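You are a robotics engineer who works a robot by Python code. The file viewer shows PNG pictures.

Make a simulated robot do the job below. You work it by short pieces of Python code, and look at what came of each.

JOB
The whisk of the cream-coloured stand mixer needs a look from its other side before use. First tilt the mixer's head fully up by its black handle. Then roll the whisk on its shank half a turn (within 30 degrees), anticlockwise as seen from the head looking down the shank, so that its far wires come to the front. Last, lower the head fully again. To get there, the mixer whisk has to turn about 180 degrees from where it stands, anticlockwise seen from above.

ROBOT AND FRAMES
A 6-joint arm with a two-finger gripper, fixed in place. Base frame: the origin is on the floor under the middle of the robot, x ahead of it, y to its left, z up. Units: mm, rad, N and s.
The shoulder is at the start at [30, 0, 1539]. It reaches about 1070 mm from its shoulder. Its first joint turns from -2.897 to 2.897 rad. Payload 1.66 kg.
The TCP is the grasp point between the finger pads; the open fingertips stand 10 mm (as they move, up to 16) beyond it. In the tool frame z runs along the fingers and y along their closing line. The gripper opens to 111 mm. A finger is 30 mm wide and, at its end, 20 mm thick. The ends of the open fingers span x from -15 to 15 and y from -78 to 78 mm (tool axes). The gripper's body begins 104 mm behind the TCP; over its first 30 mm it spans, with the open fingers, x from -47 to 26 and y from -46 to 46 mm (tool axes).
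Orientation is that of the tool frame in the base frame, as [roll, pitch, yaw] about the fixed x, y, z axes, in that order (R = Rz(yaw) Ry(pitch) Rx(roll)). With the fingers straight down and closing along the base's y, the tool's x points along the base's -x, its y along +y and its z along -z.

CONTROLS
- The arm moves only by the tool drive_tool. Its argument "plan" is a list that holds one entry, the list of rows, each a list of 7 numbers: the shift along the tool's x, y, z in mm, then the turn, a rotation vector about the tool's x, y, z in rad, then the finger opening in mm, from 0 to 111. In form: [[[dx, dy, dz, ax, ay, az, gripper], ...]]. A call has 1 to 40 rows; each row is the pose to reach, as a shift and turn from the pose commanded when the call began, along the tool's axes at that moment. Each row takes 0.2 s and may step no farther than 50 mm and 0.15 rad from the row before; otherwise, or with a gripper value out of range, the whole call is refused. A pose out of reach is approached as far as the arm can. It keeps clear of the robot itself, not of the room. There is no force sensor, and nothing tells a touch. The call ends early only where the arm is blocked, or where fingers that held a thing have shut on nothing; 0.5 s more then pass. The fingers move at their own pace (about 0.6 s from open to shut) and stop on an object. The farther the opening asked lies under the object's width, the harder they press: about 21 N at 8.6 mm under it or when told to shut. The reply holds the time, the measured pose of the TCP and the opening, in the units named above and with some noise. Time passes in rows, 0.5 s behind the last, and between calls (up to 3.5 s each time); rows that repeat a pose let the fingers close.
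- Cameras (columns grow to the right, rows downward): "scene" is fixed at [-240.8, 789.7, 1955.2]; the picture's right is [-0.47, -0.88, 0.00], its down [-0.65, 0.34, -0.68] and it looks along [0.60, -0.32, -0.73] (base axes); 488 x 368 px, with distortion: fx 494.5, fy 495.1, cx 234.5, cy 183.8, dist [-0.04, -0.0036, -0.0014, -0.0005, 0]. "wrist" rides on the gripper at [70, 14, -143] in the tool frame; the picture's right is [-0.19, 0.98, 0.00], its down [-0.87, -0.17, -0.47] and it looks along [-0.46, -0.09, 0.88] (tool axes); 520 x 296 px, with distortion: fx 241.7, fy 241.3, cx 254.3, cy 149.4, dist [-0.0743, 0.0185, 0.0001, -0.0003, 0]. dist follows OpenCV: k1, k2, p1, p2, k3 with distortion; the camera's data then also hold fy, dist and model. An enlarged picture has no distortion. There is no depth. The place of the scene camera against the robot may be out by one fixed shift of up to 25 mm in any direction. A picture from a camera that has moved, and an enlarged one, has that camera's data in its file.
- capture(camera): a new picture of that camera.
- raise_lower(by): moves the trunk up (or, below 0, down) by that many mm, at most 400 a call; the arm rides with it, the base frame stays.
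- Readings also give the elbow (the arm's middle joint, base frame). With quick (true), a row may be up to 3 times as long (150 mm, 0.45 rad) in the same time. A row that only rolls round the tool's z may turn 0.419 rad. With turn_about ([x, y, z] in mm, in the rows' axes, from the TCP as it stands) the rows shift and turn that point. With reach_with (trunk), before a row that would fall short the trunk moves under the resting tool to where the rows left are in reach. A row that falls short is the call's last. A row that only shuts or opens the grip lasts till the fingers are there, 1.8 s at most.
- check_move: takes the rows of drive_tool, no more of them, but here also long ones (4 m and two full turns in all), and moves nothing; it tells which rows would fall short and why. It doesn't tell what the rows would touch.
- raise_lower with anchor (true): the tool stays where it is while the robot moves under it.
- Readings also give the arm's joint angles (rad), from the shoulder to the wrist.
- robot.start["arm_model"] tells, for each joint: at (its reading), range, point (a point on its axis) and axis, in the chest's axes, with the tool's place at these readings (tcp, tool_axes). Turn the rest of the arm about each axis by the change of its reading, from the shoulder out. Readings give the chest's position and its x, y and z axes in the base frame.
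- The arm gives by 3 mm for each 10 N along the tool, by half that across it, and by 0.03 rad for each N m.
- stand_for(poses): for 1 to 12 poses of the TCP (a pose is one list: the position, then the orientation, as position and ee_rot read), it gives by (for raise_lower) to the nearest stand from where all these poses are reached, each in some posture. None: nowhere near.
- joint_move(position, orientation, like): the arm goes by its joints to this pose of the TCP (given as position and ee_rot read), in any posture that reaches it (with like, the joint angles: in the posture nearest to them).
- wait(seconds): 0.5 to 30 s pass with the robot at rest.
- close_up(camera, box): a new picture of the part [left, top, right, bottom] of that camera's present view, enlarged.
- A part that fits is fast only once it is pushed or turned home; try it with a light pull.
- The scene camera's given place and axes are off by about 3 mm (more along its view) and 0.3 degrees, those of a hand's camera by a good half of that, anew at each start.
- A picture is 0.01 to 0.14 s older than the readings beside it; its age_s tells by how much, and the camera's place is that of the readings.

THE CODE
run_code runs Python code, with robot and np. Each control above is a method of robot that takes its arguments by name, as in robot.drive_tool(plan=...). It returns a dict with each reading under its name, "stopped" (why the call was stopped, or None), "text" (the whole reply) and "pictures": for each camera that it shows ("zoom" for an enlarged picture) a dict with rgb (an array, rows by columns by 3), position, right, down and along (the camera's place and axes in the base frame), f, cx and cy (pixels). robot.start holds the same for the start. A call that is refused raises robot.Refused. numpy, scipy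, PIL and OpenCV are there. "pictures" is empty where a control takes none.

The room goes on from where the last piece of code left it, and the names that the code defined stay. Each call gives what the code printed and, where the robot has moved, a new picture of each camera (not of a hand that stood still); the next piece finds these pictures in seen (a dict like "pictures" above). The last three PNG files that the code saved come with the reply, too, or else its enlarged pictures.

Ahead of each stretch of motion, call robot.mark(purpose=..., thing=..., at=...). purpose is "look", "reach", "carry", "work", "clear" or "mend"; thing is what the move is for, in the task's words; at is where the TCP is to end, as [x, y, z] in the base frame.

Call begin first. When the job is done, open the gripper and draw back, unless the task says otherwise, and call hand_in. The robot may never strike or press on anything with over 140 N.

Request:
begin()

```text
The code runs in /workdir/runs/start0.
clock: 0.0
position: [107.0, 355.0, 1570.3]
ee_rot: [3.14, 0.0, -3.141]
gripper_width: 110.8
joint angles: [-1.356, -0.19, 0.0, 1.826, 0.0, 1.569, 1.356]
elbow: [17.3, -70.6, 1905.9]
trunk travel left (down, up): [-536.0, 54.0]
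chest position: [1.2, -1.0, 1538.9]
chest axes: [[1.0, -0.0004, 0.0], [0.0004, 1.0, 0.0], [0.0, 0.0, 1.0]]
at 0 s; pictures: scene, wrist
```

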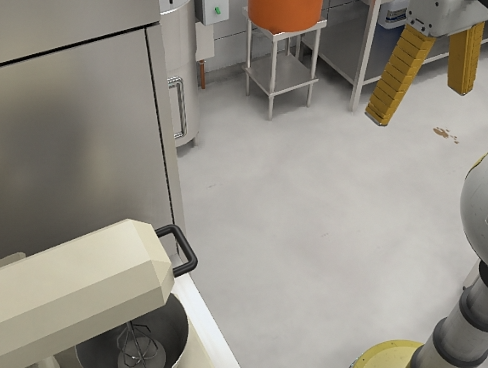

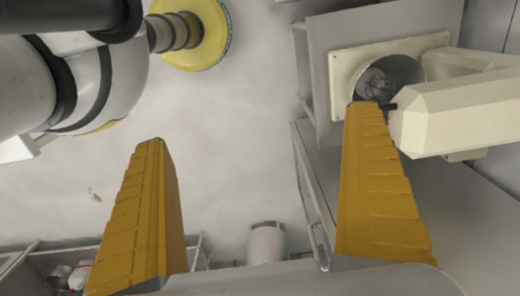

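```python
s=robot.start
for k,v in s.items():
    if k!='pictures': print(k,v)
for c,p in s['pictures'].items():
    print(c,{k:v for k,v in p.items() if k!='rgb'})
from PIL import Image
a=robot.close_up(camera='scene',box=[0,180,250,368])
print(a['text'])
Image.fromarray(a['pictures']['zoom']['rgb']).save('a.png')
print({k:v for k,v in a['pictures']['zoom'].items() if k!='rgb'})
b=robot.close_up(camera='wrist',box=[290,0,520,180])
Image.fromarray(b['pictures']['zoom']['rgb']).save('b.png')
print({k:v for k,v in b['pictures']['zoom'].items() if k!='rgb'})
```

```text
stopped None
text clock: 0.0
position: [107.0, 355.0, 1570.3]
ee_rot: [3.14, 0.0, -3.141]
gripper_width: 110.8
joint angles: [-1.356, -0.19, 0.0, 1.826, 0.0, 1.569, 1.356]
elbow: [17.3, -70.6, 1905.9]
trunk travel left (down, up): [-536.0, 54.0]
chest position: [1.2, -1.0, 1538.9]
chest axes: [[1.0, -0.0004, 0.0], [0.0004, 1.0, 0.0], [0.0, 0.0, 1.0]]
clock 0.0
position [107.0, 355.0, 1570.3]
ee_rot [3.14, 0.0, -3.141]
gripper_width 110.8
joint angles [-1.356, -0.19, 0.0, 1.826, 0.0, 1.569, 1.356]
elbow [17.3, -70.6, 1905.9]
trunk travel left (down, up) [-536.0, 54.0]
chest position [1.2, -1.0, 1538.9]
chest axes [[1.0, -0.0004, 0.0], [0.0004, 1.0, 0.0], [0.0, 0.0, 1.0]]
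arm_model {'at': [-1.35577, -0.18989, 0.0, 1.82492, 0.00052, 1.56957, 1.3556], 'range': [[-2.86234, 2.86234], [-0.90757, 1.46608], [0.0, 0.0], [0.48869, 2.9147], [-2.86234, 2.86234], [-2.00713, 2.00713], [-3.00197, 3.00197]], 'point': [[30.0, 0.0, -167.5], [30.0, 0.0, 0.0], [25.5, -20.7, 110.3], [14.9, -69.1, 367.7], [86.3, 257.7, 280.8], [107.6, 355.4, 280.8], [107.6, 355.5, 215.8]], 'axis': [[0.0, 0.0, -1.0], [0.0, 0.0, 0.0], [0.0, 0.0, 0.0], [0.0, 0.0, 0.0], [0.2133, 0.977, 0.0], [-0.977, 0.2133, 0.0004], [-0.0002, 0.0012, -1.0]], 'slides': [False, False, False, False, False, False, False], 'tcp': [107.6, 355.7, 31.0], 'tool_axes': [[-1.0, -0.0003, 0.0002], [-0.0003, 1.0, 0.0012], [-0.0002, 0.0012, -1.0]]}
scene {'position': array([-240.8,  789.7, 1955.2]), 'right': array([-0.4692, -0.8831,  0.    ]), 'down': array([-0.6483,  0.3445, -0.6789]), 'along': array([ 0.5996, -0.3186, -0.7342]), 'f': 494.5, 'cx': 234.5, 'cy': 183.8, 'fy': 495.1, 'dist': array([-0.04  , -0.0036, -0.0014, -0.0005,  0.    ]), 'model': 'radial', 'age_s': 0.026}
wrist {'position': array([  37.2,  367.7, 1711.9]), 'right': array([0.1902, 0.9818, 0.0016]), 'down': array([ 0.8655, -0.1685,  0.4716]), 'along': array([ 0.4633, -0.0883, -0.8818]), 'f': 241.7, 'cx': 254.3, 'cy': 149.4, 'fy': 241.3, 'dist': array([-0.0743,  0.0185,  0.0001, -0.0003,  0.    ]), 'model': 'radial', 'age_s': 0.022}
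1.92 times; it has an f, cx and cy of its own
{'position': array([-240.8,  789.7, 1955.2]), 'right': array([-0.4692, -0.8831,  0.    ]), 'down': array([-0.6483,  0.3445, -0.6789]), 'along': array([ 0.5996, -0.3186, -0.7342]), 'f': 950.6, 'cx': 457.9, 'cy': 9.8, 'age_s': 0.026}
{'position': array([  37.2,  367.7, 1711.9]), 'right': array([0.1902, 0.9818, 0.0016]), 'down': array([ 0.8655, -0.1685,  0.4716]), 'along': array([ 0.4633, -0.0883, -0.8818]), 'f': 366.4, 'cx': 79.3, 'cy': 245.3, 'age_s': 0.022}
at 0 s; pictures: a.png, b.png
```

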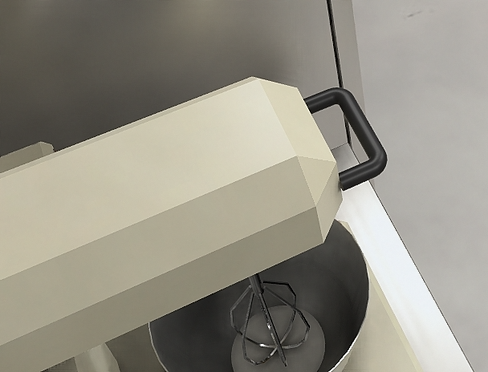

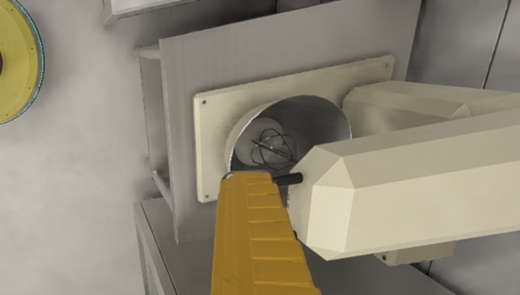

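```python
import cv2
from scipy.spatial.transform import Rotation as Rot
def camR(p):
    return np.array([p['right'],p['down'],p['along']],float)
def mosaic(camera,box,scale,tile=None):
    # undistorted virtual camera with f=scale*f0
    p0=robot.capture(camera=camera)['pictures'][camera]
    H,W=p0['rgb'].shape[:2]
    f=p0['f']*scale
    l,t,r,b=box
    cx=(p0['cx']-l)*scale; cy=(p0['cy']-t)*scale
    w=int((r-l)*scale);h=int((b-t)*scale)
    out=np.zeros((h,w,3),np.uint8)
    tw=W/scale; th=H/scale
    nx=max(1,int(np.ceil((r-l)/(tw*0.85)))); ny=max(1,int(np.ceil((b-t)/(th*0.85))))
    for i in range(nx):
        for j in range(ny):
            x0=l+(r-l-tw)*(i/(nx-1) if nx>1 else .5); y0=t+(b-t-th)*(j/(ny-1) if ny>1 else .5)
            x0=min(max(0,x0),W-tw);y0=min(max(0,y0),H-th)
            z=robot.close_up(camera=camera,box=[int(x0),int(y0),int(min(W,np.ceil(x0+tw))),int(min(H,np.ceil(y0+th)))])['pictures']['zoom']
            k=f/z['f']
            M=np.array([[k,0,cx-k*z['cx']],[0,k,cy-k*z['cy']]])
            im=cv2.warpAffine(z['rgb'],M,(w,h),flags=cv2.INTER_CUBIC)
            m=cv2.warpAffine(np.ones(z['rgb'].shape[:2],np.uint8)*255,M,(w,h))
            m=cv2.erode(m,np.ones((3,3),np.uint8))==255
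            out[m]=im[m]
    return dict(rgb=out,position=np.array(z['position']),right=z['right'],down=z['down'],along=z['along'],f=f,cx=cx,cy=cy)
def ray(p,u,v):
    if p.get('dist') is not None:
        K=np.array([[p['f'],0,p['cx']],[0,p.get('fy',p['f']),p['cy']],[0,0,1]])
        x,y=cv2.undistortPoints(np.array([[[u,v]]],float),K,np.array(p['dist']))[0,0]
    else:
        x=(u-p['cx'])/p['f'];y=(v-p['cy'])/p['f']
    d=camR(p).T@np.array([x,y,1.]);return np.array(p['position'],float),d/np.linalg.norm(d)
def proj(p,P):
    P=np.atleast_2d(np.array(P,float))
    q=(P-p['position'])@camR(p).T
    if p.get('dist') is not None:
        K=np.array([[p['f'],0,p['cx']],[0,p.get('fy',p['f']),p['cy']],[0,0,1]])
        return cv2.projectPoints(q,np.zeros(3),np.zeros(3),K,np.array(p['dist']))[0][:,0]
    return np.c_[p['cx']+p['f']*q[:,0]/q[:,2],p['cy']+p['f']*q[:,1]/q[:,2]]
def tri(*obs):
    A=np.zeros((3,3));b=np.zeros(3);rs=[]
    for p,u,v in obs:
        o,d=ray(p,u,v);M=np.eye(3)-np.outer(d,d);A+=M;b+=M@o;rs.append((o,M))
    X=np.linalg.solve(A,b)
    return X.round(1),[round(float(np.linalg.norm(M@(X-o))),1) for o,M in rs]
def atz(p,u,v,z):
    o,d=ray(p,u,v);return o+d*(z-o[2])/d[2]
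def save(p,n): Image.fromarray(p['rgb']).save(n)
S0=mosaic('scene',[0,190,260,368],5);save(S0,'S0.png')
W0=mosaic('wrist',[280,0,520,180],5);save(W0,'W0.png')
```

```text
at 0 s; pictures: S0.png, W0.png
```

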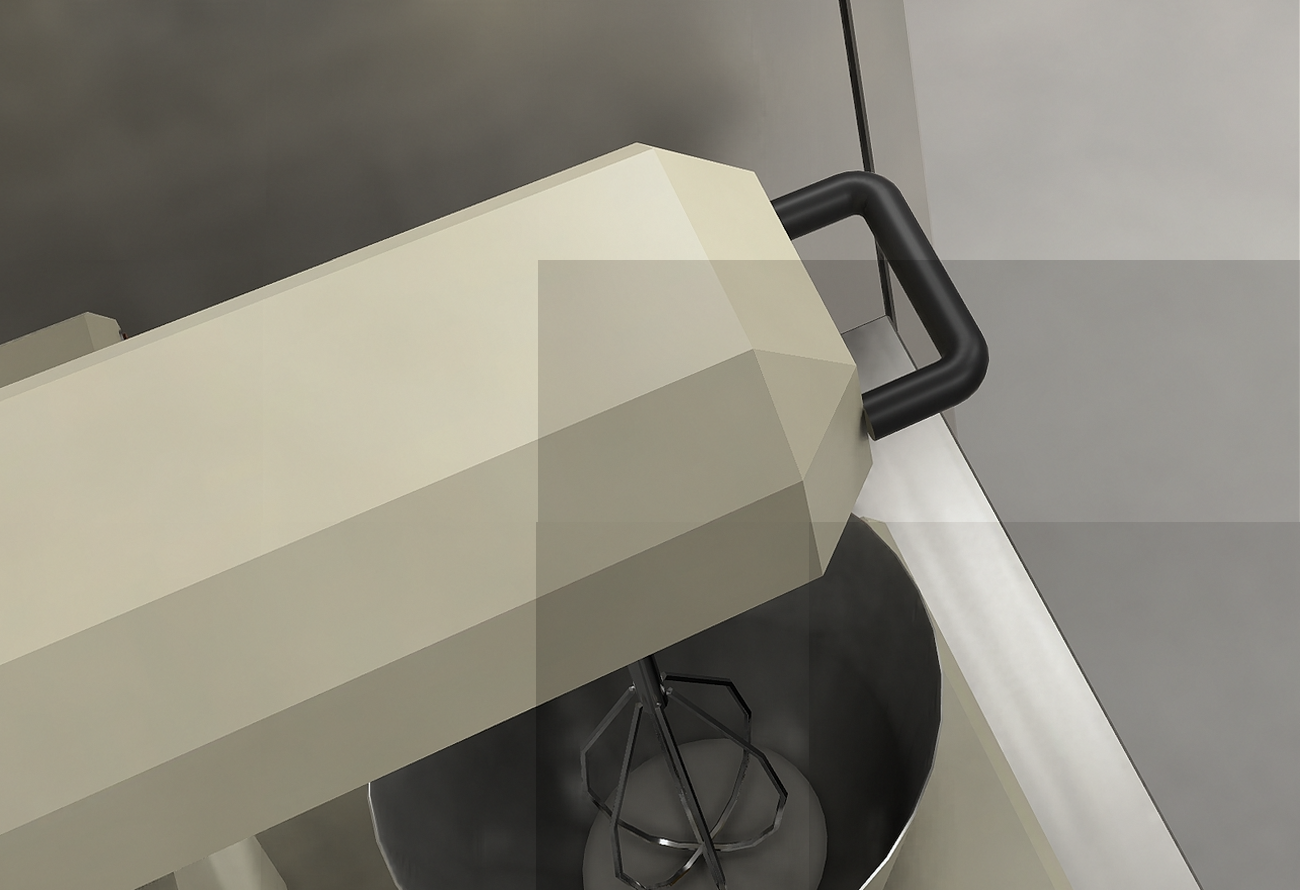

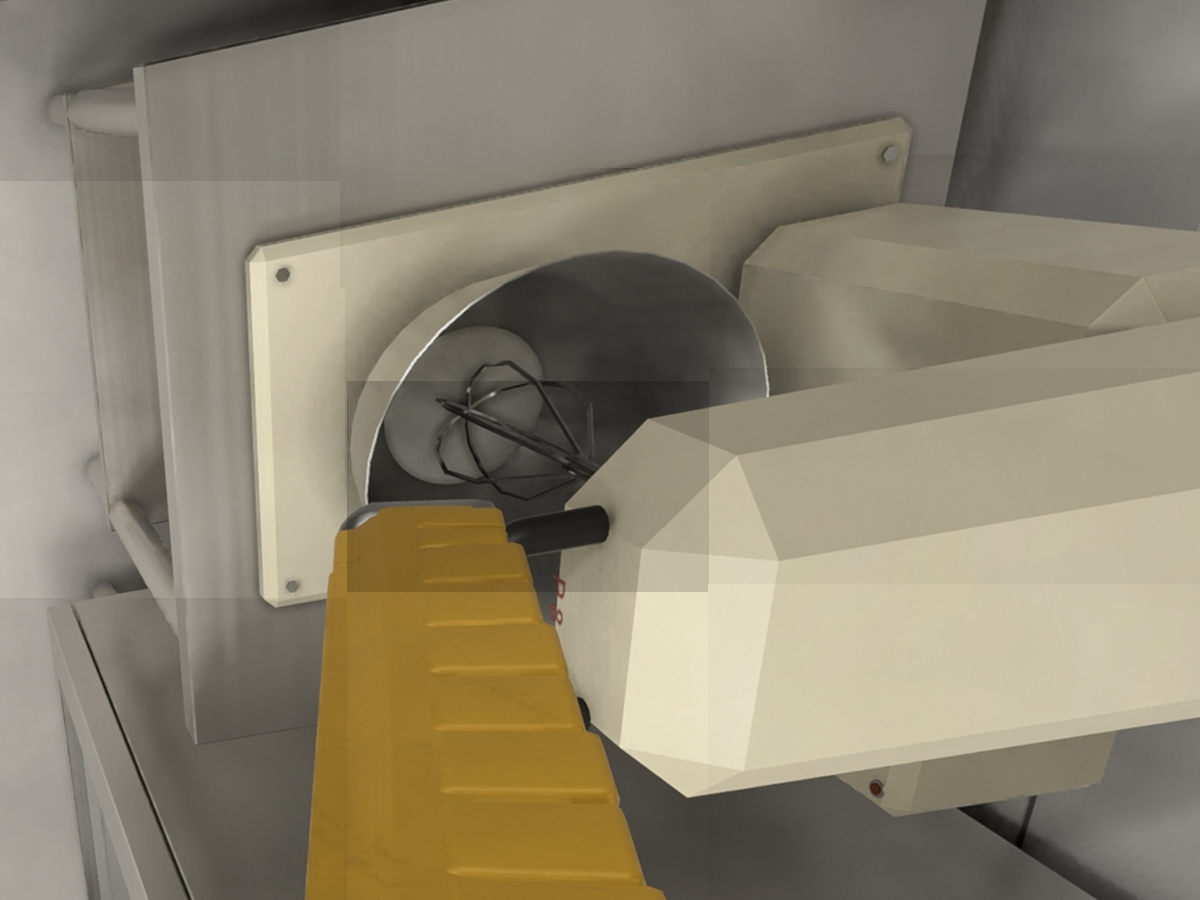

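```python
pairs={'top+x':((653,149),(745,769)),'top-x':((753,349),(778,561)),'ft+x':((755,172),(621,747)),'ft-x':((855,365),(642,548)),
'side-x up':((803,480),(738,455)),'side-x low':((823,575),(650,418)),'side+x':((637,142),(688,797)),'fb-x':((872,463),(566,505)),
'handle root':((868,417),(603,524)),'whisk tip':((702,848),(466,413)),'table corner':((886,316),(197,743)),'box':((88,312),(897,815))}
for k,(a,b) in pairs.items(): print(k,tri((S0,*a),(W0,*b)))
```

```text
top+x (array([ 356.2,  692.5, 1248. ]), [7.4, 7.4])
top-x (array([ 259.4,  692.7, 1245.7]), [8.3, 8.3])
ft+x (array([ 355.7,  657.6, 1214.8]), [8.0, 8.0])
ft-x (array([ 259.1,  658.4, 1211.9]), [8.2, 8.2])
side-x up (array([ 224.7,  693. , 1211.6]), [8.7, 8.7])
side-x low (array([ 224.3,  693.4, 1146.8]), [9.0, 9.0])
side+x (array([ 390.6,  692. , 1214.2]), [7.5, 7.5])
fb-x (array([ 259.4,  658.8, 1146.5]), [8.9, 8.9])
handle root (array([ 257.4,  657.8, 1180.9]), [9.1, 9.1])
whisk tip (array([312.2, 759.5, 802.4]), [10.7, 10.7])
table corner (array([569. , 552.1, 777.2]), [8.7, 8.7])
box (array([ 533.7,  915.5, 1070.1]), [7.6, 7.6])
at 0 s; pictures: none, as the robot has not moved
```

```python
SF=mosaic('scene',[350,0,488,135],6);
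WF=mosaic('wrist',[110,85,400,190],4);
def draw(p,pts,name,col=(255,0,0),r=3):
    im=p['rgb'].copy()
    for u,v in proj(p,pts):
        if abs(u)<1e4 and abs(v)<1e4: cv2.circle(im,(int(round(u)),int(round(v))),r,col,-1)
    Image.fromarray(im).save(name)
P0=np.array(s['position']);R0=Rot.from_euler('xyz',s['ee_rot']).as_matrix()
pts=[P0+R0@np.array([x,y,10]) for x in(-15,15) for y in (-78,-55.4,55.4,78)]
draw(SF,pts,'SF.png');draw(WF,pts,'WF.png')
```

```text
at 0 s; pictures: SF.png, WF.png
```

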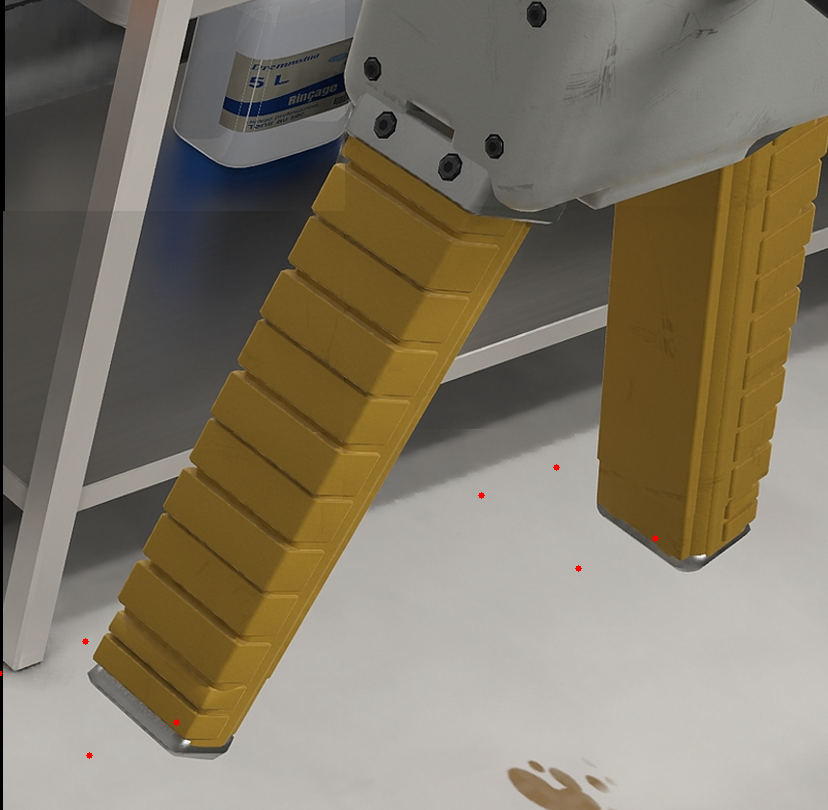

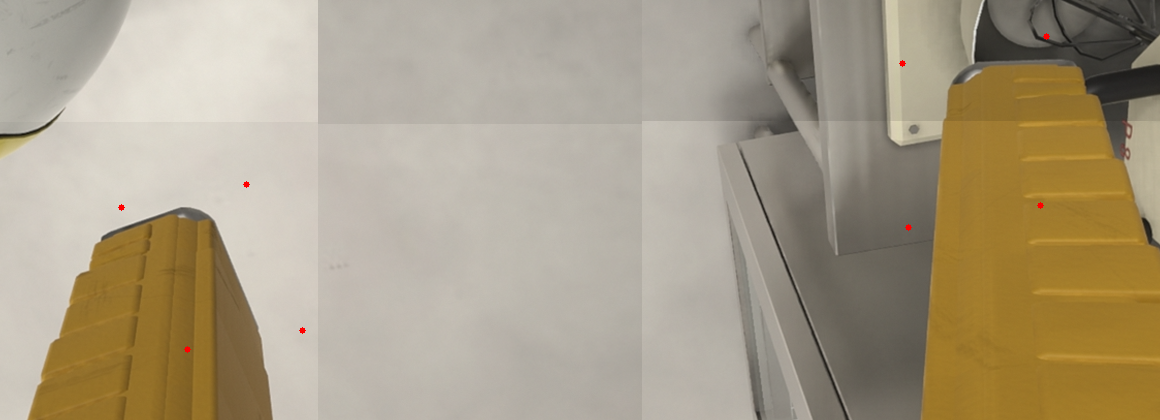

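```python
from scipy.optimize import least_squares
for uv in [(1075,62),(962,72),(195,212),(103,236)]:
    o,d=ray(WF,*uv);o=R0.T@(o-P0);d=R0.T@d
    print([ (o+d*(z-o[2])/d[2]).round(1) for z in (0,5,10)])
fp=[((182,750),(1075,62)),((232,742),(962,72)),((694,565),(195,212)),((750,529),(103,236))]
def sh(p,x):
    q=dict(p);q['position']=np.array(p['position'])+x[:3]
    R=Rot.from_rotvec(x[3:6]).as_matrix()
    for k in('right','down','along'):q[k]=R@np.array(p[k])
    return q
def tri2(*obs):
    A=np.zeros((3,3));b=np.zeros(3)
    for p,u,v in obs:
        o,d=ray(p,u,v);M=np.eye(3)-np.outer(d,d);A+=M;b+=M@o
    return np.linalg.solve(A,b)
def gap(a,b):
    o1,d1=ray(*a);o2,d2=ray(*b);n=np.cross(d1,d2);return (o1-o2)@n/np.linalg.norm(n)
def res(x):
    r=[]
    for k,(a,b) in pairs.items(): r.append(gap((sh(S0,x),*a),(W0,*b))/0.7)
    X=[]
    for a,b in fp:
        r.append(gap((sh(SF,x),*a),(WF,*b))/1.);X.append(R0.T@(tri2((sh(SF,x),*a),(WF,*b))-P0))
    X=np.array(X)
    r+= [(X[:,0].mean()-13)/1.5,X[:,1].mean()/1.5,(X[1:3,2].mean()-8)/2]
    r+=list(x[3:]/0.005)+list(x[:3]/20)
    res.X=X
    return r
o=least_squares(res,np.zeros(6),x_scale=[1,1,1,.001,.001,.001]);XS=o.x;print(XS,np.round(res(XS),1),res.X)
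for k,(a,b) in pairs.items(): print(k,tri((sh(S0,XS),*a),(W0,*b)))
```

```text
[array([13.8, 78.1,  0. ]), array([11.8, 80.4,  5. ]), array([ 9.9, 82.7, 10. ])]
[array([15.5, 61.5,  0. ]), array([13.5, 63.2,  5. ]), array([11.6, 64.9, 10. ])]
[array([ 15.4, -60.7,   0. ]), array([ 13.5, -63.3,   5. ]), array([ 11.6, -65.9,  10. ])]
[array([ 14.2, -77.1,   0. ]), array([ 12.2, -80.3,   5. ]), array([ 10.3, -83.5,  10. ])]
[ 1.89626704e+01  6.21191917e+00 -3.77386539e+00  2.73816097e-03
 -2.60009212e-03 -2.96123094e-03] [ 0.3  0.1 -0.9  1.   0.2  0.5 -0.1 -0.  -1.  -1.6  0.7  0.7 -0.7  0.1
  0.1  0.6 -0.2 -0.6 -0.2  0.5 -0.5 -0.6  0.9  0.3 -0.2] [[ 13.70017024  78.49221461   1.22002881]
 [ 13.06751178  63.57351875   6.05753721]
 [ 11.85955667 -65.4333539    9.20655589]
 [ 12.04099758 -80.05157037   4.84369604]]
top+x (array([ 367.3,  698.6, 1245.2]), [0.1, 0.1])
top-x (array([ 269.3,  698.6, 1244.1]), [0.0, 0.0])
ft+x (array([ 367.4,  663.6, 1210.9]), [0.3, 0.3])
ft-x (array([ 269.3,  664.2, 1209.5]), [0.3, 0.3])
side-x up (array([ 234.2,  698.7, 1210.5]), [0.1, 0.1])
side-x low (array([ 233.9,  698.8, 1145.8]), [0.2, 0.2])
side+x (array([ 402.3,  698.1, 1210.9]), [0.0, 0.0])
fb-x (array([ 269.6,  664.3, 1144.2]), [0.0, 0.0])
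handle root (array([ 267.6,  663.5, 1178.4]), [0.4, 0.4])
whisk tip (array([322.5, 764.5, 801.8]), [0.6, 0.6])
table corner (array([584.8, 556.8, 767.5]), [0.2, 0.2])
box (array([ 543.4,  920.3, 1070.4]), [0.3, 0.3])
at 0 s; pictures: none, as the robot has not moved
```

```python
S0c=sh(S0,XS)
np.set_printoptions(suppress=True,precision=3,linewidth=150)
for uv in [(892,228),(917,272),(950,328),(810,208),(905,402),(917+19,272-11),(917-19,272+11)]: print('handle',uv,atz(S0c,*uv,1178).round(1))
def atp(p,u,v,ax,val):
    o,d=ray(p,u,v);return (o+d*(val-o[ax])/d[ax]).round(1)
for z in (768,780,790,800):
    print(z,[atp(W0,*uv,2,z)[:2] for uv in [(283,274),(293,586),(888,153),(743,264),(778,226),(898,203),(146,66),(197,743)]])
for x in (215,234,250,270):
    print(x,[atp(W0,*uv,0,x) for uv in [(1145,277),(1090,330),(1199,230),(1199,317)]])
for z in (920,940,960,980):
    print(z,[atp(W0,*uv,2,z)[:2] for uv in [(367,490),(400,385),(520,275),(620,251),(720,285),(768,380)]],[atp(S0c,*uv,2,z)[:2] for uv in [(370,790),(400,888),(865,885),(941,700),(900,560)]])
```

```text
handle (892, 228) [ 342.1  621.  1178. ]
handle (917, 272) [ 318.3  621.1 1178. ]
handle (950, 328) [ 288.9  620.7 1178. ]
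handle (810, 208) [ 366.3  645.4 1178. ]
handle (905, 402) [ 267.   648.9 1178. ]
handle (936, 261) [ 319.6  612.5 1178. ]
handle (898, 283) [ 317.1  629.6 1178. ]
768 [array([204.9, 644. ]), array([451.5, 644.2]), array([ 205.1, 1063.9]), array([261.9, 974.3]), array([240. , 995.4]), array([ 240.4, 1077.3]), array([ 52.7, 556.7]), array([584.2, 556.6])]
780 [array([202.7, 640.5]), array([446.2, 640.7]), array([ 203., 1055.]), array([259.1, 966.6]), array([237.4, 987.4]), array([ 237.8, 1068.3]), array([ 52.5, 554.3]), array([577.2, 554.2])]
790 [array([200.9, 637.5]), array([441.8, 637.8]), array([ 201.2, 1047.6]), array([256.7, 960.1]), array([235.2, 980.8]), array([ 235.7, 1060.8]), array([ 52.3, 552.3]), array([571.4, 552.2])]
800 [array([199.2, 634.6]), array([437.4, 634.9]), array([ 199.4, 1040.3]), array([254.3, 953.7]), array([233.1, 974.1]), array([ 233.5, 1053.2]), array([ 52.1, 550.3]), array([565.7, 550.2])]
215 [array([ 215. ,  917.7, 1133.9]), array([ 215. ,  846.5, 1191.7]), array([ 215. ,  993.2, 1074.9]), array([ 215. ,  880.3, 1200.5])]
234 [array([ 234. ,  976.4, 1072.1]), array([ 234. ,  897.6, 1136.1]), array([ 234. , 1060. , 1006.9]), array([ 234. ,  935. , 1145.8])]
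250 [array([ 250. , 1025.9, 1020.1]), array([ 250. ,  940.7, 1089.2]), array([ 250. , 1116.3,  949.5]), array([ 250. ,  981.2, 1099.8])]
270 [array([ 270. , 1087.8,  955. ]), array([ 270. ,  994.6, 1030.7]), array([ 270. , 1186.7,  877.9]), array([ 270. , 1038.8, 1042.2])]
920 [array([325.4, 650.2]), array([259.7, 671. ]), array([206.2, 742.7]), array([203.7, 801.8]), array([235.7, 864.4]), array([301.4, 902.3])] [array([358.9, 885.8]), array([310.2, 886.6]), array([218.1, 712.5]), array([279.3, 649.2]), array([352., 637.])]
940 [array([318.2, 643. ]), array([254.1, 663.3]), array([201.9, 733.2]), array([199.5, 790.8]), array([230.7, 851.8]), array([294.7, 888.8])] [array([347.6, 884. ]), array([299.8, 884.8]), array([209.6, 714.1]), array([269.6, 652.1]), array([340.9, 640.1])]
960 [array([310.9, 635.9]), array([248.4, 655.7]), array([197.7, 723.7]), array([195.3, 779.9]), array([225.7, 839.3]), array([288. , 875.3])] [array([336.3, 882.3]), array([289.5, 883. ]), array([201.1, 715.7]), array([259.9, 654.9]), array([329.8, 643.2])]
980 [array([303.6, 628.8]), array([242.8, 648. ]), array([193.4, 714.3]), array([191.1, 768.9]), array([220.7, 826.8]), array([281.4, 861.8])] [array([325.1, 880.5]), array([279.2, 881.3]), array([192.5, 717.3]), array([250.2, 657.8]), array([318.6, 646.3])]
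at 0 s; pictures: none, as the robot has not moved
```

```python
K0s=robot.close_up(camera='scene',box=[100,307,181,368])['pictures']['zoom']
K0w=robot.close_up(camera='wrist',box=[340,60,426,109])['pictures']['zoom']
def enh(p,name,k=2,g=0.6):
    im=(255*(p['rgb']/255.)**g).astype(np.uint8);Image.fromarray(cv2.resize(im,None,fx=k,fy=k,interpolation=cv2.INTER_CUBIC)).save(name)
enh(K0s,'K0s.png');enh(K0w,'K0w.png')
Rd=np.diag([-1.,1,-1])
def Rx(d): return Rot.from_rotvec([np.radians(d),0,0]).as_matrix()
def Ra(a): return Rx(a)@Rd
cmd=[P0.copy(),R0.copy()]
def rows(poses):
    P,R=cmd
    return [[*map(float,R.T@(np.array(p)-P)),*map(float,Rot.from_matrix(R.T@r).as_rotvec()),float(g)] for p,r,g in poses]
def go(poses,**kw):
    r=robot.drive_tool(plan=[rows(poses)],**kw)
    print(r['text'])
    Pm=np.array(r['position']);Rm=Rot.from_euler('xyz',r['ee_rot']).as_matrix()
    cmd[0]=np.array(poses[-1][0],float);cmd[1]=poses[-1][1]
    print('stopped',r['stopped'],'err',(Pm-cmd[0]).round(1),Rot.from_matrix(Rm@cmd[1].T).as_rotvec())
    return r
def chk(poses):
    print(robot.check_move(plan=[rows(poses)])['text'])
B=np.array([P0,[112,380,1350],[318.3,440,1178],[318.3,626,1178]])
def bez(B,t): return (1-t)**3*B[0]+3*t*(1-t)**2*B[1]+3*t*t*(1-t)*B[2]+t**3*B[3]
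def aa(t): return 90*np.sin(min(t/0.85,1)*np.pi/2)
app=[(bez(B,t),Ra(aa(t)),111-45*min(1,t/0.7)) for t in np.linspace(0,1,21)[1:]]
Hh=np.array([318.3,1050,1150.])
def arc(p,th,H=None):
    H=Hh if H is None else H
    return H+(np.array(p,float)-H)@Rx(-th).T
chk(app+[(arc(B[3],th),Ra(90-th),0) for th in range(5,80,5)])
chk(app+[(arc(B[3],th),Ra(90-th*.5),0) for th in range(5,80,5)])
```

```text
would fall short: row 6, 7, 8, 9, 10, 11, 12, 13, 14, 15, 16, 17, 18, 19, 20, 21, 22, 23, 24, 32, 33, 34, 35 (row 6: joint 3 at its end (1 is at the shoulder); short by 8.0 mm and 0.035 rad; no clear posture reaches the last pose from here; with reach_with the robot looks for a place from which the rows are in reach)
would fall short: row 6, 7, 8, 9, 10, 11, 12, 13, 14, 15, 16, 17, 18, 19, 20, 21, 22, 23, 24, 25, 35 (row 6: joint 3 at its end (1 is at the shoulder); short by 8.0 mm and 0.035 rad; no clear posture reaches the last pose from here; with reach_with the robot looks for a place from which the rows are in reach)
at 0 s; pictures: scene, wrist, K0s.png, K0w.png
```

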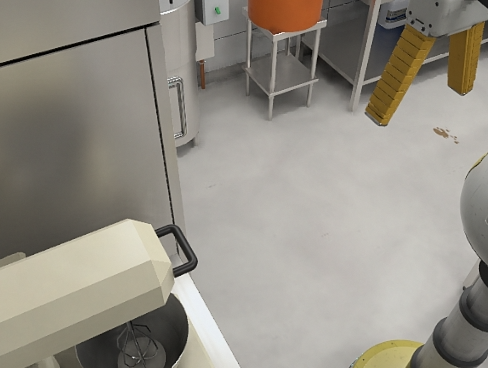

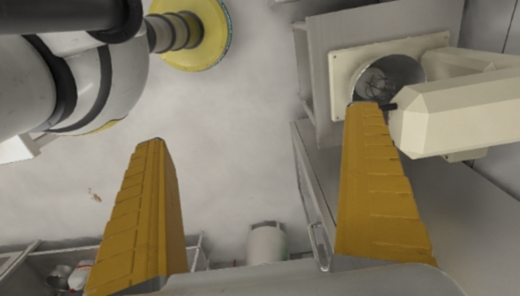

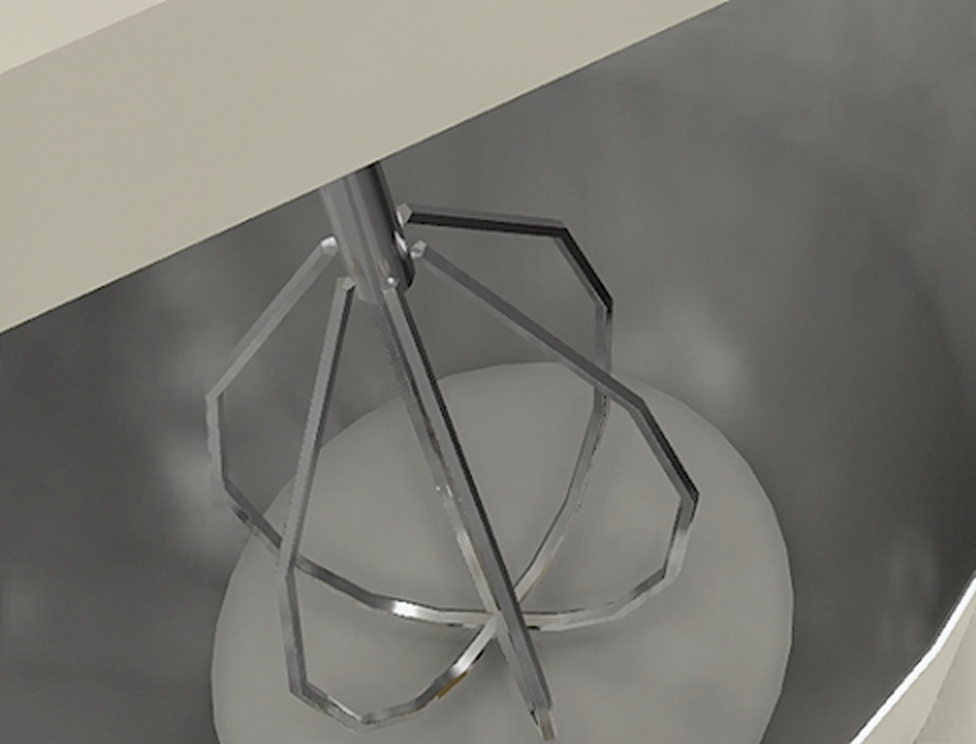

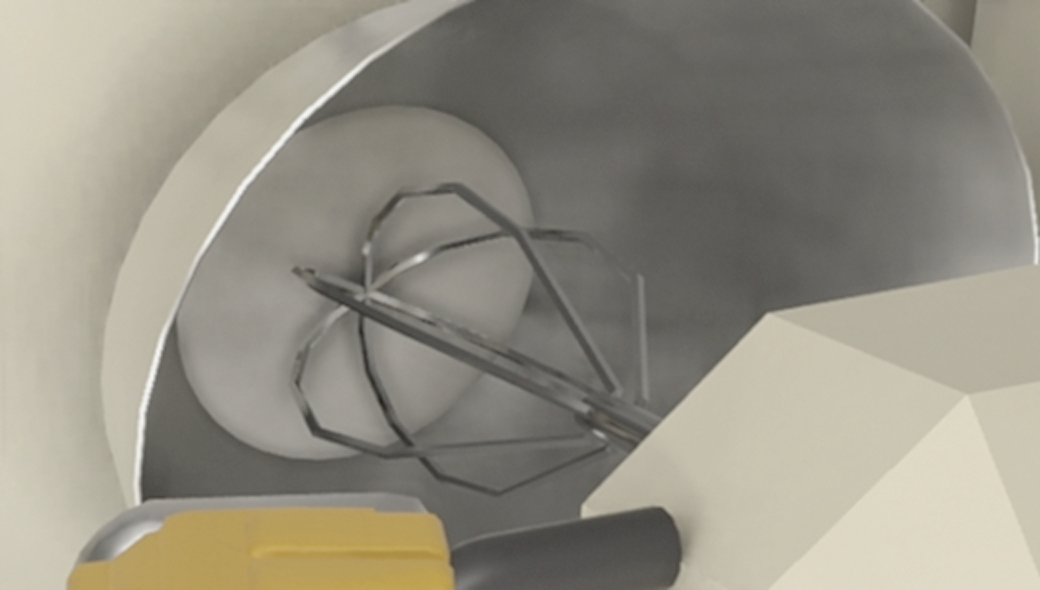

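```python
am=s['arm_model'];AX=np.array(am['axis'],float);AX[1]=AX[3]=[-0.977,0.2133,0];PT=np.array(am['point']);Q0=np.array(am['at']);RG=np.array(am['range'])
def fk(q,cz=1538.9,allp=False):
    R=np.eye(3);t=np.zeros(3);ps=[]
    for i in range(7):
        ps.append(R@PT[i]+t+[0,0,cz])
        if i==2: continue
        Ri=Rot.from_rotvec(AX[i]/np.linalg.norm(AX[i])*(q[i]-Q0[i])).as_matrix()
        t=t+R@(PT[i]-Ri@PT[i]);R=R@Ri
    P=R@np.array(am['tcp'])+t+[0,0,cz];Rt=R@np.array(am['tool_axes']).T
    return (P,Rt,ps) if allp else (P,Rt)
def ik(P,R,q0,cz=1538.9):
    idx=[0,1,3,4,5,6]
    def f(x):
        q=np.zeros(7);q[idx]=x;p,r=fk(q,cz)
        return np.r_[(p-P)/300,Rot.from_matrix(r@R.T).as_rotvec()]
    o=least_squares(f,np.array(q0)[idx],method='lm');q=np.zeros(7);q[idx]=o.x
    return q,np.linalg.norm(o.fun)
def ikpath(poses,q0,cz=1538.9,pr=1):
    q=np.array(q0);out=[]
    for i,(p,r,g) in enumerate(poses):
        q,e=ik(p,r,q,cz);out.append(q)
        bad=[j+1 for j in range(7) if j!=2 and not RG[j,0]<q[j]<RG[j,1]]
        if pr and (i%pr==0 or i==len(poses)-1): print(i+1,np.round(p),q.round(2),round(e,3),bad)
    return out
qq=ikpath(app+[(arc(B[3],th),Ra(90-th),0) for th in range(5,80,5)],Q0)
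# whisk geometry at start
for k,a,b in [('tip',(500,618),(368,292))]:
    print(tri((sh(K0s,XS),a[0]/2,a[1]/2),(K0w,b[0]/2,b[1]/2)))
for k,a,b in [('w1 shoulder',(212,400),(497,491)),('w2 shoulder',(285,565),(640,277)),('w2 root',(347,287),(645,400)),('w3 shoulder',(465,490),(518,232)),('w3 root',(392,287),(615,392)),('w3 wide',(542,708),(400,196)),('w5 sh',(562,228),(390,455)),('w5 wide',(605,305),(315,432)),('w4',(690,497),(312,280))]:
    print(k,tri((sh(K0s,XS),a[0]/2,a[1]/2),(K0w,b[0]/2,b[1]/2)))
```

```text
1 [ 109.  359. 1538.] [-1.33 -0.26  0.    1.96  0.04  1.36  1.33] 0.0 []
2 [ 114.  364. 1506.] [-1.29 -0.3   0.    2.09  0.09  1.14  1.27] 0.0 []
3 [ 121.  369. 1475.] [-1.24 -0.32  0.    2.21  0.17  0.92  1.16] 0.0 []
4 [ 131.  375. 1445.] [-1.17 -0.3   0.    2.31  0.33  0.69  0.97] 0.0 []
5 [ 142.  382. 1416.] [-1.1  -0.22  0.    2.39  0.68  0.48  0.58] 0.0 []
6 [ 155.  389. 1388.] [-1.03 -0.07  0.    2.43  1.36  0.4  -0.16] 0.0 []
7 [ 169.  398. 1362.] [-0.95  0.14  0.    2.43  1.95  0.53 -0.83] 0.0 []
8 [ 184.  408. 1337.] [-0.89  0.37  0.    2.39  2.2   0.74 -1.16] 0.0 []
9 [ 199.  418. 1314.] [-0.84  0.57  0.    2.32  2.29  0.94 -1.32] 0.0 []
10 [ 215.  430. 1292.] [-0.81  0.75  0.    2.23  2.31  1.1  -1.4 ] 0.0 []
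11 [ 230.  443. 1271.] [-0.79  0.9   0.    2.13  2.32  1.21 -1.44] 0.0 []
12 [ 245.  457. 1253.] [-0.78  1.02  0.    2.03  2.32  1.3  -1.45] 0.0 []
13 [ 260.  473. 1236.] [-0.77  1.11  0.    1.93  2.33  1.35 -1.45] 0.0 []
14 [ 274.  490. 1221.] [-0.78  1.19  0.    1.83  2.33  1.38 -1.44] 0.0 []
15 [ 286.  509. 1208.] [-0.79  1.25  0.    1.74  2.35  1.39 -1.42] 0.0 []
16 [ 297.  529. 1198.] [-0.81  1.29  0.    1.66  2.36  1.38 -1.39] 0.0 []
17 [ 306.  550. 1189.] [-0.83  1.32  0.    1.58  2.38  1.35 -1.37] 0.0 []
18 [ 313.  574. 1183.] [-0.85  1.35  0.    1.51  2.39  1.31 -1.34] 0.0 []
19 [ 317.  599. 1179.] [-0.88  1.37  0.    1.45  2.42  1.27 -1.32] 0.0 []
20 [ 318.  626. 1178.] [-0.92  1.38  0.    1.38  2.44  1.23 -1.29] 0.0 []
21 [ 318.  630. 1215.] [-0.92  1.24  0.    1.49  2.41  1.11 -1.25] 0.0 []
22 [ 318.  637. 1251.] [-0.94  1.1   0.    1.56  2.36  0.97 -1.19] 0.0 []
23 [ 318.  648. 1287.] [-0.95  0.97  0.    1.6   2.28  0.82 -1.08] 0.0 []
24 [ 318.  661. 1321.] [-0.98  0.86  0.    1.6   2.14  0.68 -0.92] 0.0 []
25 [ 318.  678. 1355.] [-1.    0.77  0.    1.57  1.91  0.54 -0.66] 0.0 []
26 [ 318.  697. 1386.] [-1.03  0.71  0.    1.5   1.55  0.46 -0.27] 0.0 []
27 [ 318.  719. 1416.] [-1.06  0.69  0.    1.4   1.11  0.46  0.2 ] 0.0 []
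28 [ 318.  743. 1444.] [-1.09  0.69  0.    1.27  0.74  0.55  0.59] 0.0 []
29 [ 318.  770. 1470.] [-1.12  0.73  0.    1.1   0.5   0.7   0.85] 0.0 []
30 [ 318.  799. 1493.] [-1.15  0.81  0.    0.88  0.35  0.89  1.01] 0.0 []
31 [ 318.  830. 1513.] [-1.17  0.94  0.    0.59  0.25  1.12  1.13] 0.0 []
32 [ 318.  862. 1531.] [-1.2   1.31  0.   -0.13  0.18  1.53  1.24] 0.003 [4]
33 [ 318.  896. 1546.] [-1.22  1.31  0.   -0.13  0.14  1.53  1.26] 0.144 [4]
34 [ 318.  931. 1558.] [-1.24  1.3   0.   -0.13  0.11  1.52  1.28] 0.287 [4]
35 [ 318.  967. 1567.] [-1.26  1.3   0.   -0.13  0.08  1.52  1.29] 0.431 [4]
(array([318.1, 763.4, 810.6]), [0.0, 0.0])
w1 shoulder (array([385. , 799.8, 826. ]), [3.8, 3.8])
w2 shoulder (array([297.9, 797.2, 911.1]), [0.5, 0.5])
w2 root (array([313.5, 770.3, 968.7]), [0.1, 0.1])
w3 shoulder (array([282.8, 761. , 920.6]), [8.4, 8.4])
w3 root (array([310.5, 763.1, 966.7]), [0.1, 0.1])
w3 wide (array([284. , 762.7, 834.4]), [2.1, 2.1])
w5 sh (array([338.1, 728.5, 909. ]), [0.2, 0.2])
w5 wide (array([342.1, 724.2, 865.9]), [0.3, 0.3])
w4 (array([296. , 723.6, 864.2]), [1.8, 1.8])
at 0 s; pictures: none, as the robot has not moved
```

```python
for a in (0,30,45,60,75,90):
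    print('a',a,ik(B[3],Ra(a),qq[19] if a>50 else Q0)[0].round(2));chk([(B[3],Ra(a),60)])
def pose6(p,R): return [*map(float,p),*map(float,Rot.from_matrix(R).as_euler('xyz'))]
for a in (60,75,90):
    print(a,robot.stand_for(poses=[pose6(B[3],Ra(a))])['text'])
print(robot.stand_for(poses=[pose6(arc(B[3],th),Ra(90-th*.5)) for th in range(0,70,10)])['text'])
for n in (6,7,8,10,14,20):
    print(n);chk(app[:n])
```

```text
a 0 [-1.14  1.13  0.    0.97  0.    1.11  1.14]
every row is in reach
a 30 [-1.05  0.98  0.    1.38  3.75 -0.45 -2.59]
every row is in reach
a 45 [-1.    1.    0.    1.49 -1.6  -0.39  2.75]
every row is in reach
a 60 [-0.96  1.09  0.    1.53  2.13  0.63 -1.  ]
would fall short: row 1 (row 1: joint 3 at its end (1 is at the shoulder); short by 139.0 mm and 0.279 rad; the last pose is in reach with the trunk moved by -100.0 mm; with reach_with the robot looks for a place from which the rows are in reach)
a 75 [-0.93  1.22  0.    1.49  2.34  0.94 -1.21]
would fall short: row 1 (row 1: joint 3 at its end (1 is at the shoulder); short by 202.0 mm and 0.506 rad; the last pose is in reach with the trunk moved by -200.0 mm; with reach_with the robot looks for a place from which the rows are in reach)
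a 90 [-0.92  1.38  0.    1.38  2.44  1.23 -1.29]
would fall short: row 1 (row 1: joint 3 at its end (1 is at the shoulder); short by 240.0 mm and 0.733 rad; the last pose is in reach with the trunk moved by -300.0 mm; with reach_with the robot looks for a place from which the rows are in reach)
60 by: -100.0
75 by: -200.0
90 by: -300.0
by: None
6
would fall short: row 6 (row 6: joint 3 at its end (1 is at the shoulder); short by 8.0 mm and 0.035 rad; the last pose is in reach with the trunk moved by -50.0 mm; with reach_with the robot looks for a place from which the rows are in reach)
7
would fall short: row 6, 7 (row 6: joint 3 at its end (1 is at the shoulder); short by 8.0 mm and 0.035 rad; the last pose is in reach with the trunk moved by -100.0 mm; with reach_with the robot looks for a place from which the rows are in reach)
8
would fall short: row 6, 7, 8 (row 6: joint 3 at its end (1 is at the shoulder); short by 8.0 mm and 0.035 rad; the last pose is in reach with the trunk moved by -150.0 mm; with reach_with the robot looks for a place from which the rows are in reach)
10
would fall short: row 6, 7, 8, 9, 10 (row 6: joint 3 at its end (1 is at the shoulder); short by 8.0 mm and 0.035 rad; the last pose is in reach with the trunk moved by -200.0 mm; with reach_with the robot looks for a place from which the rows are in reach)
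14
would fall short: row 6, 7, 8, 9, 10, 11, 12, 13, 14 (row 6: joint 3 at its end (1 is at the shoulder); short by 8.0 mm and 0.035 rad; the last pose is in reach with the trunk moved by -350.0 mm; with reach_with the robot looks for a place from which the rows are in reach)
20
would fall short: row 6, 7, 8, 9, 10, 11, 12, 13, 14, 15, 16, 17, 18, 19, 20 (row 6: joint 3 at its end (1 is at the shoulder); short by 8.0 mm and 0.035 rad; the last pose is in reach with the trunk moved by -300.0 mm; with reach_with the robot looks for a place from which the rows are in reach)
at 0 s; pictures: scene, wrist
```

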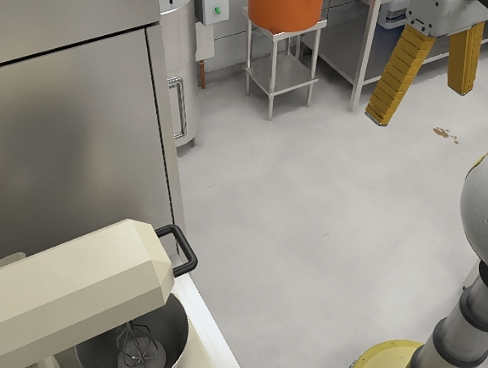

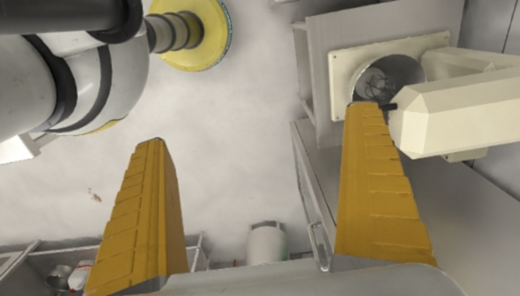

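```python
for a,dz in ((60,-50),(60,-100),(75,-150),(75,-200),(90,-250),(90,-300)):
    print(a,dz,ik(B[3],Ra(a),qq[24],1538.9+dz)[0].round(2))
for n,dz in ((6,0),(6,-50),(7,-50),(7,-100),(8,-100),(8,-150),(10,-150),(10,-200),(14,-300),(14,-350)):
    print(n,dz,ik(*app[n-1][:2],qq[n-1],1538.9+dz)[0].round(2))
for a in (40,45,48,51,54,57,100,110,120,135):
    print(a,ik(B[3],Ra(a),qq[24])[0].round(2),robot.stand_for(poses=[pose6(B[3],Ra(a))])['text'])
def Rz(d): return Rot.from_rotvec([0,0,np.radians(d)]).as_matrix()
for th in (40,50,60,70,80,90):
    p=arc([318.3,763.5,880],th)
    print(th,p.round(),[robot.stand_for(poses=[pose6(p,Ra(180-th)@Rz(r))])['text'] for r in (0,90,180,270)])
```

```text
60 -50 [-0.96  0.97  0.    1.59  2.06  0.6  -0.91]
60 -100 [-0.96  0.85  0.    1.64  1.96  0.57 -0.79]
75 -150 [-0.93  0.84  0.    1.69  2.23  0.82 -1.04]
75 -200 [-0.93  0.72  0.    1.73  2.16  0.77 -0.94]
90 -250 [-0.92  0.75  0.    1.74  2.35  1.02 -1.09]
90 -300 [-0.92  0.63  0.    1.77  2.31  0.96 -1.01]
6 0 [-1.03 -0.07  0.    2.43  1.36  0.4  -0.16]
6 -50 [-1.03 -0.24  0.    2.41  0.96  0.48  0.28]
7 -50 [-0.95 -0.07  0.    2.44  1.58  0.49 -0.41]
7 -100 [-0.95 -0.25  0.    2.41  1.22  0.52  0.01]
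8 -100 [-0.89 -0.06  0.    2.42  1.72  0.59 -0.56]
8 -150 [-0.89 -0.24  0.    2.4   1.42  0.59 -0.2 ]
10 -150 [-0.81  0.15  0.    2.36  2.03  0.82 -0.92]
10 -200 [-0.81 -0.03  0.    2.36  1.86  0.76 -0.68]
14 -300 [-0.78  0.25  0.    2.16  2.13  1.   -0.92]
14 -350 [-0.78  0.11  0.    2.15  2.04  0.92 -0.76]
40 [-1.02  0.99  0.    1.46  1.21  0.37 -0.06] by: 0.0
45 [-1.    1.    0.    1.49  1.54  0.39 -0.39] by: 0.0
48 [-0.99  1.02  0.    1.5   1.71  0.42 -0.56] by: 0.0
51 [-0.98  1.03  0.    1.51  1.85  0.47 -0.71] by: -100.0
54 [-0.97  1.05  0.    1.52  1.96  0.51 -0.83] by: -100.0
57 [-0.97  1.07  0.    1.53  2.06  0.57 -0.92] by: -100.0
100 [-0.92  1.5   0.    1.27  2.49  1.4  -1.31] by: -300.0
110 [-0.94  1.62  0.    1.14  2.55  1.55 -1.31] by: -400.0
120 [-0.96  1.74  0.    0.97  2.62  1.67 -1.29] by: -400.0
135 [-1.    1.94  0.    0.64  2.74  1.8  -1.24] by: -400.0
40 [ 318.  657. 1127.] ['by: -400.0', 'by: -400.0', 'by: -400.0', 'by: -400.0']
50 [ 318.  659. 1196.] ['by: -300.0', 'by: -300.0', 'by: -300.0', 'by: -300.0']
60 [ 318.  673. 1263.] ['by: -200.0', 'by: -200.0', 'by: -200.0', 'by: -200.0']
70 [ 318.  698. 1327.] ['by: -100.0', 'by: -100.0', 'by: -100.0', 'by: -100.0']
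80 [ 318.  734. 1385.] ['by: 0.0', 'by: 0.0', 'by: 0.0', 'by: 0.0']
solution.py:74: UserWarning: Gimbal lock detected. Setting third angle to zero since it is not possible to uniquely determine all angles.
90 [ 318.  780. 1436.] ['by: 0.0', 'by: 0.0', 'by: 0.0', 'by: 0.0']
at 0 s; pictures: scene, wrist
```

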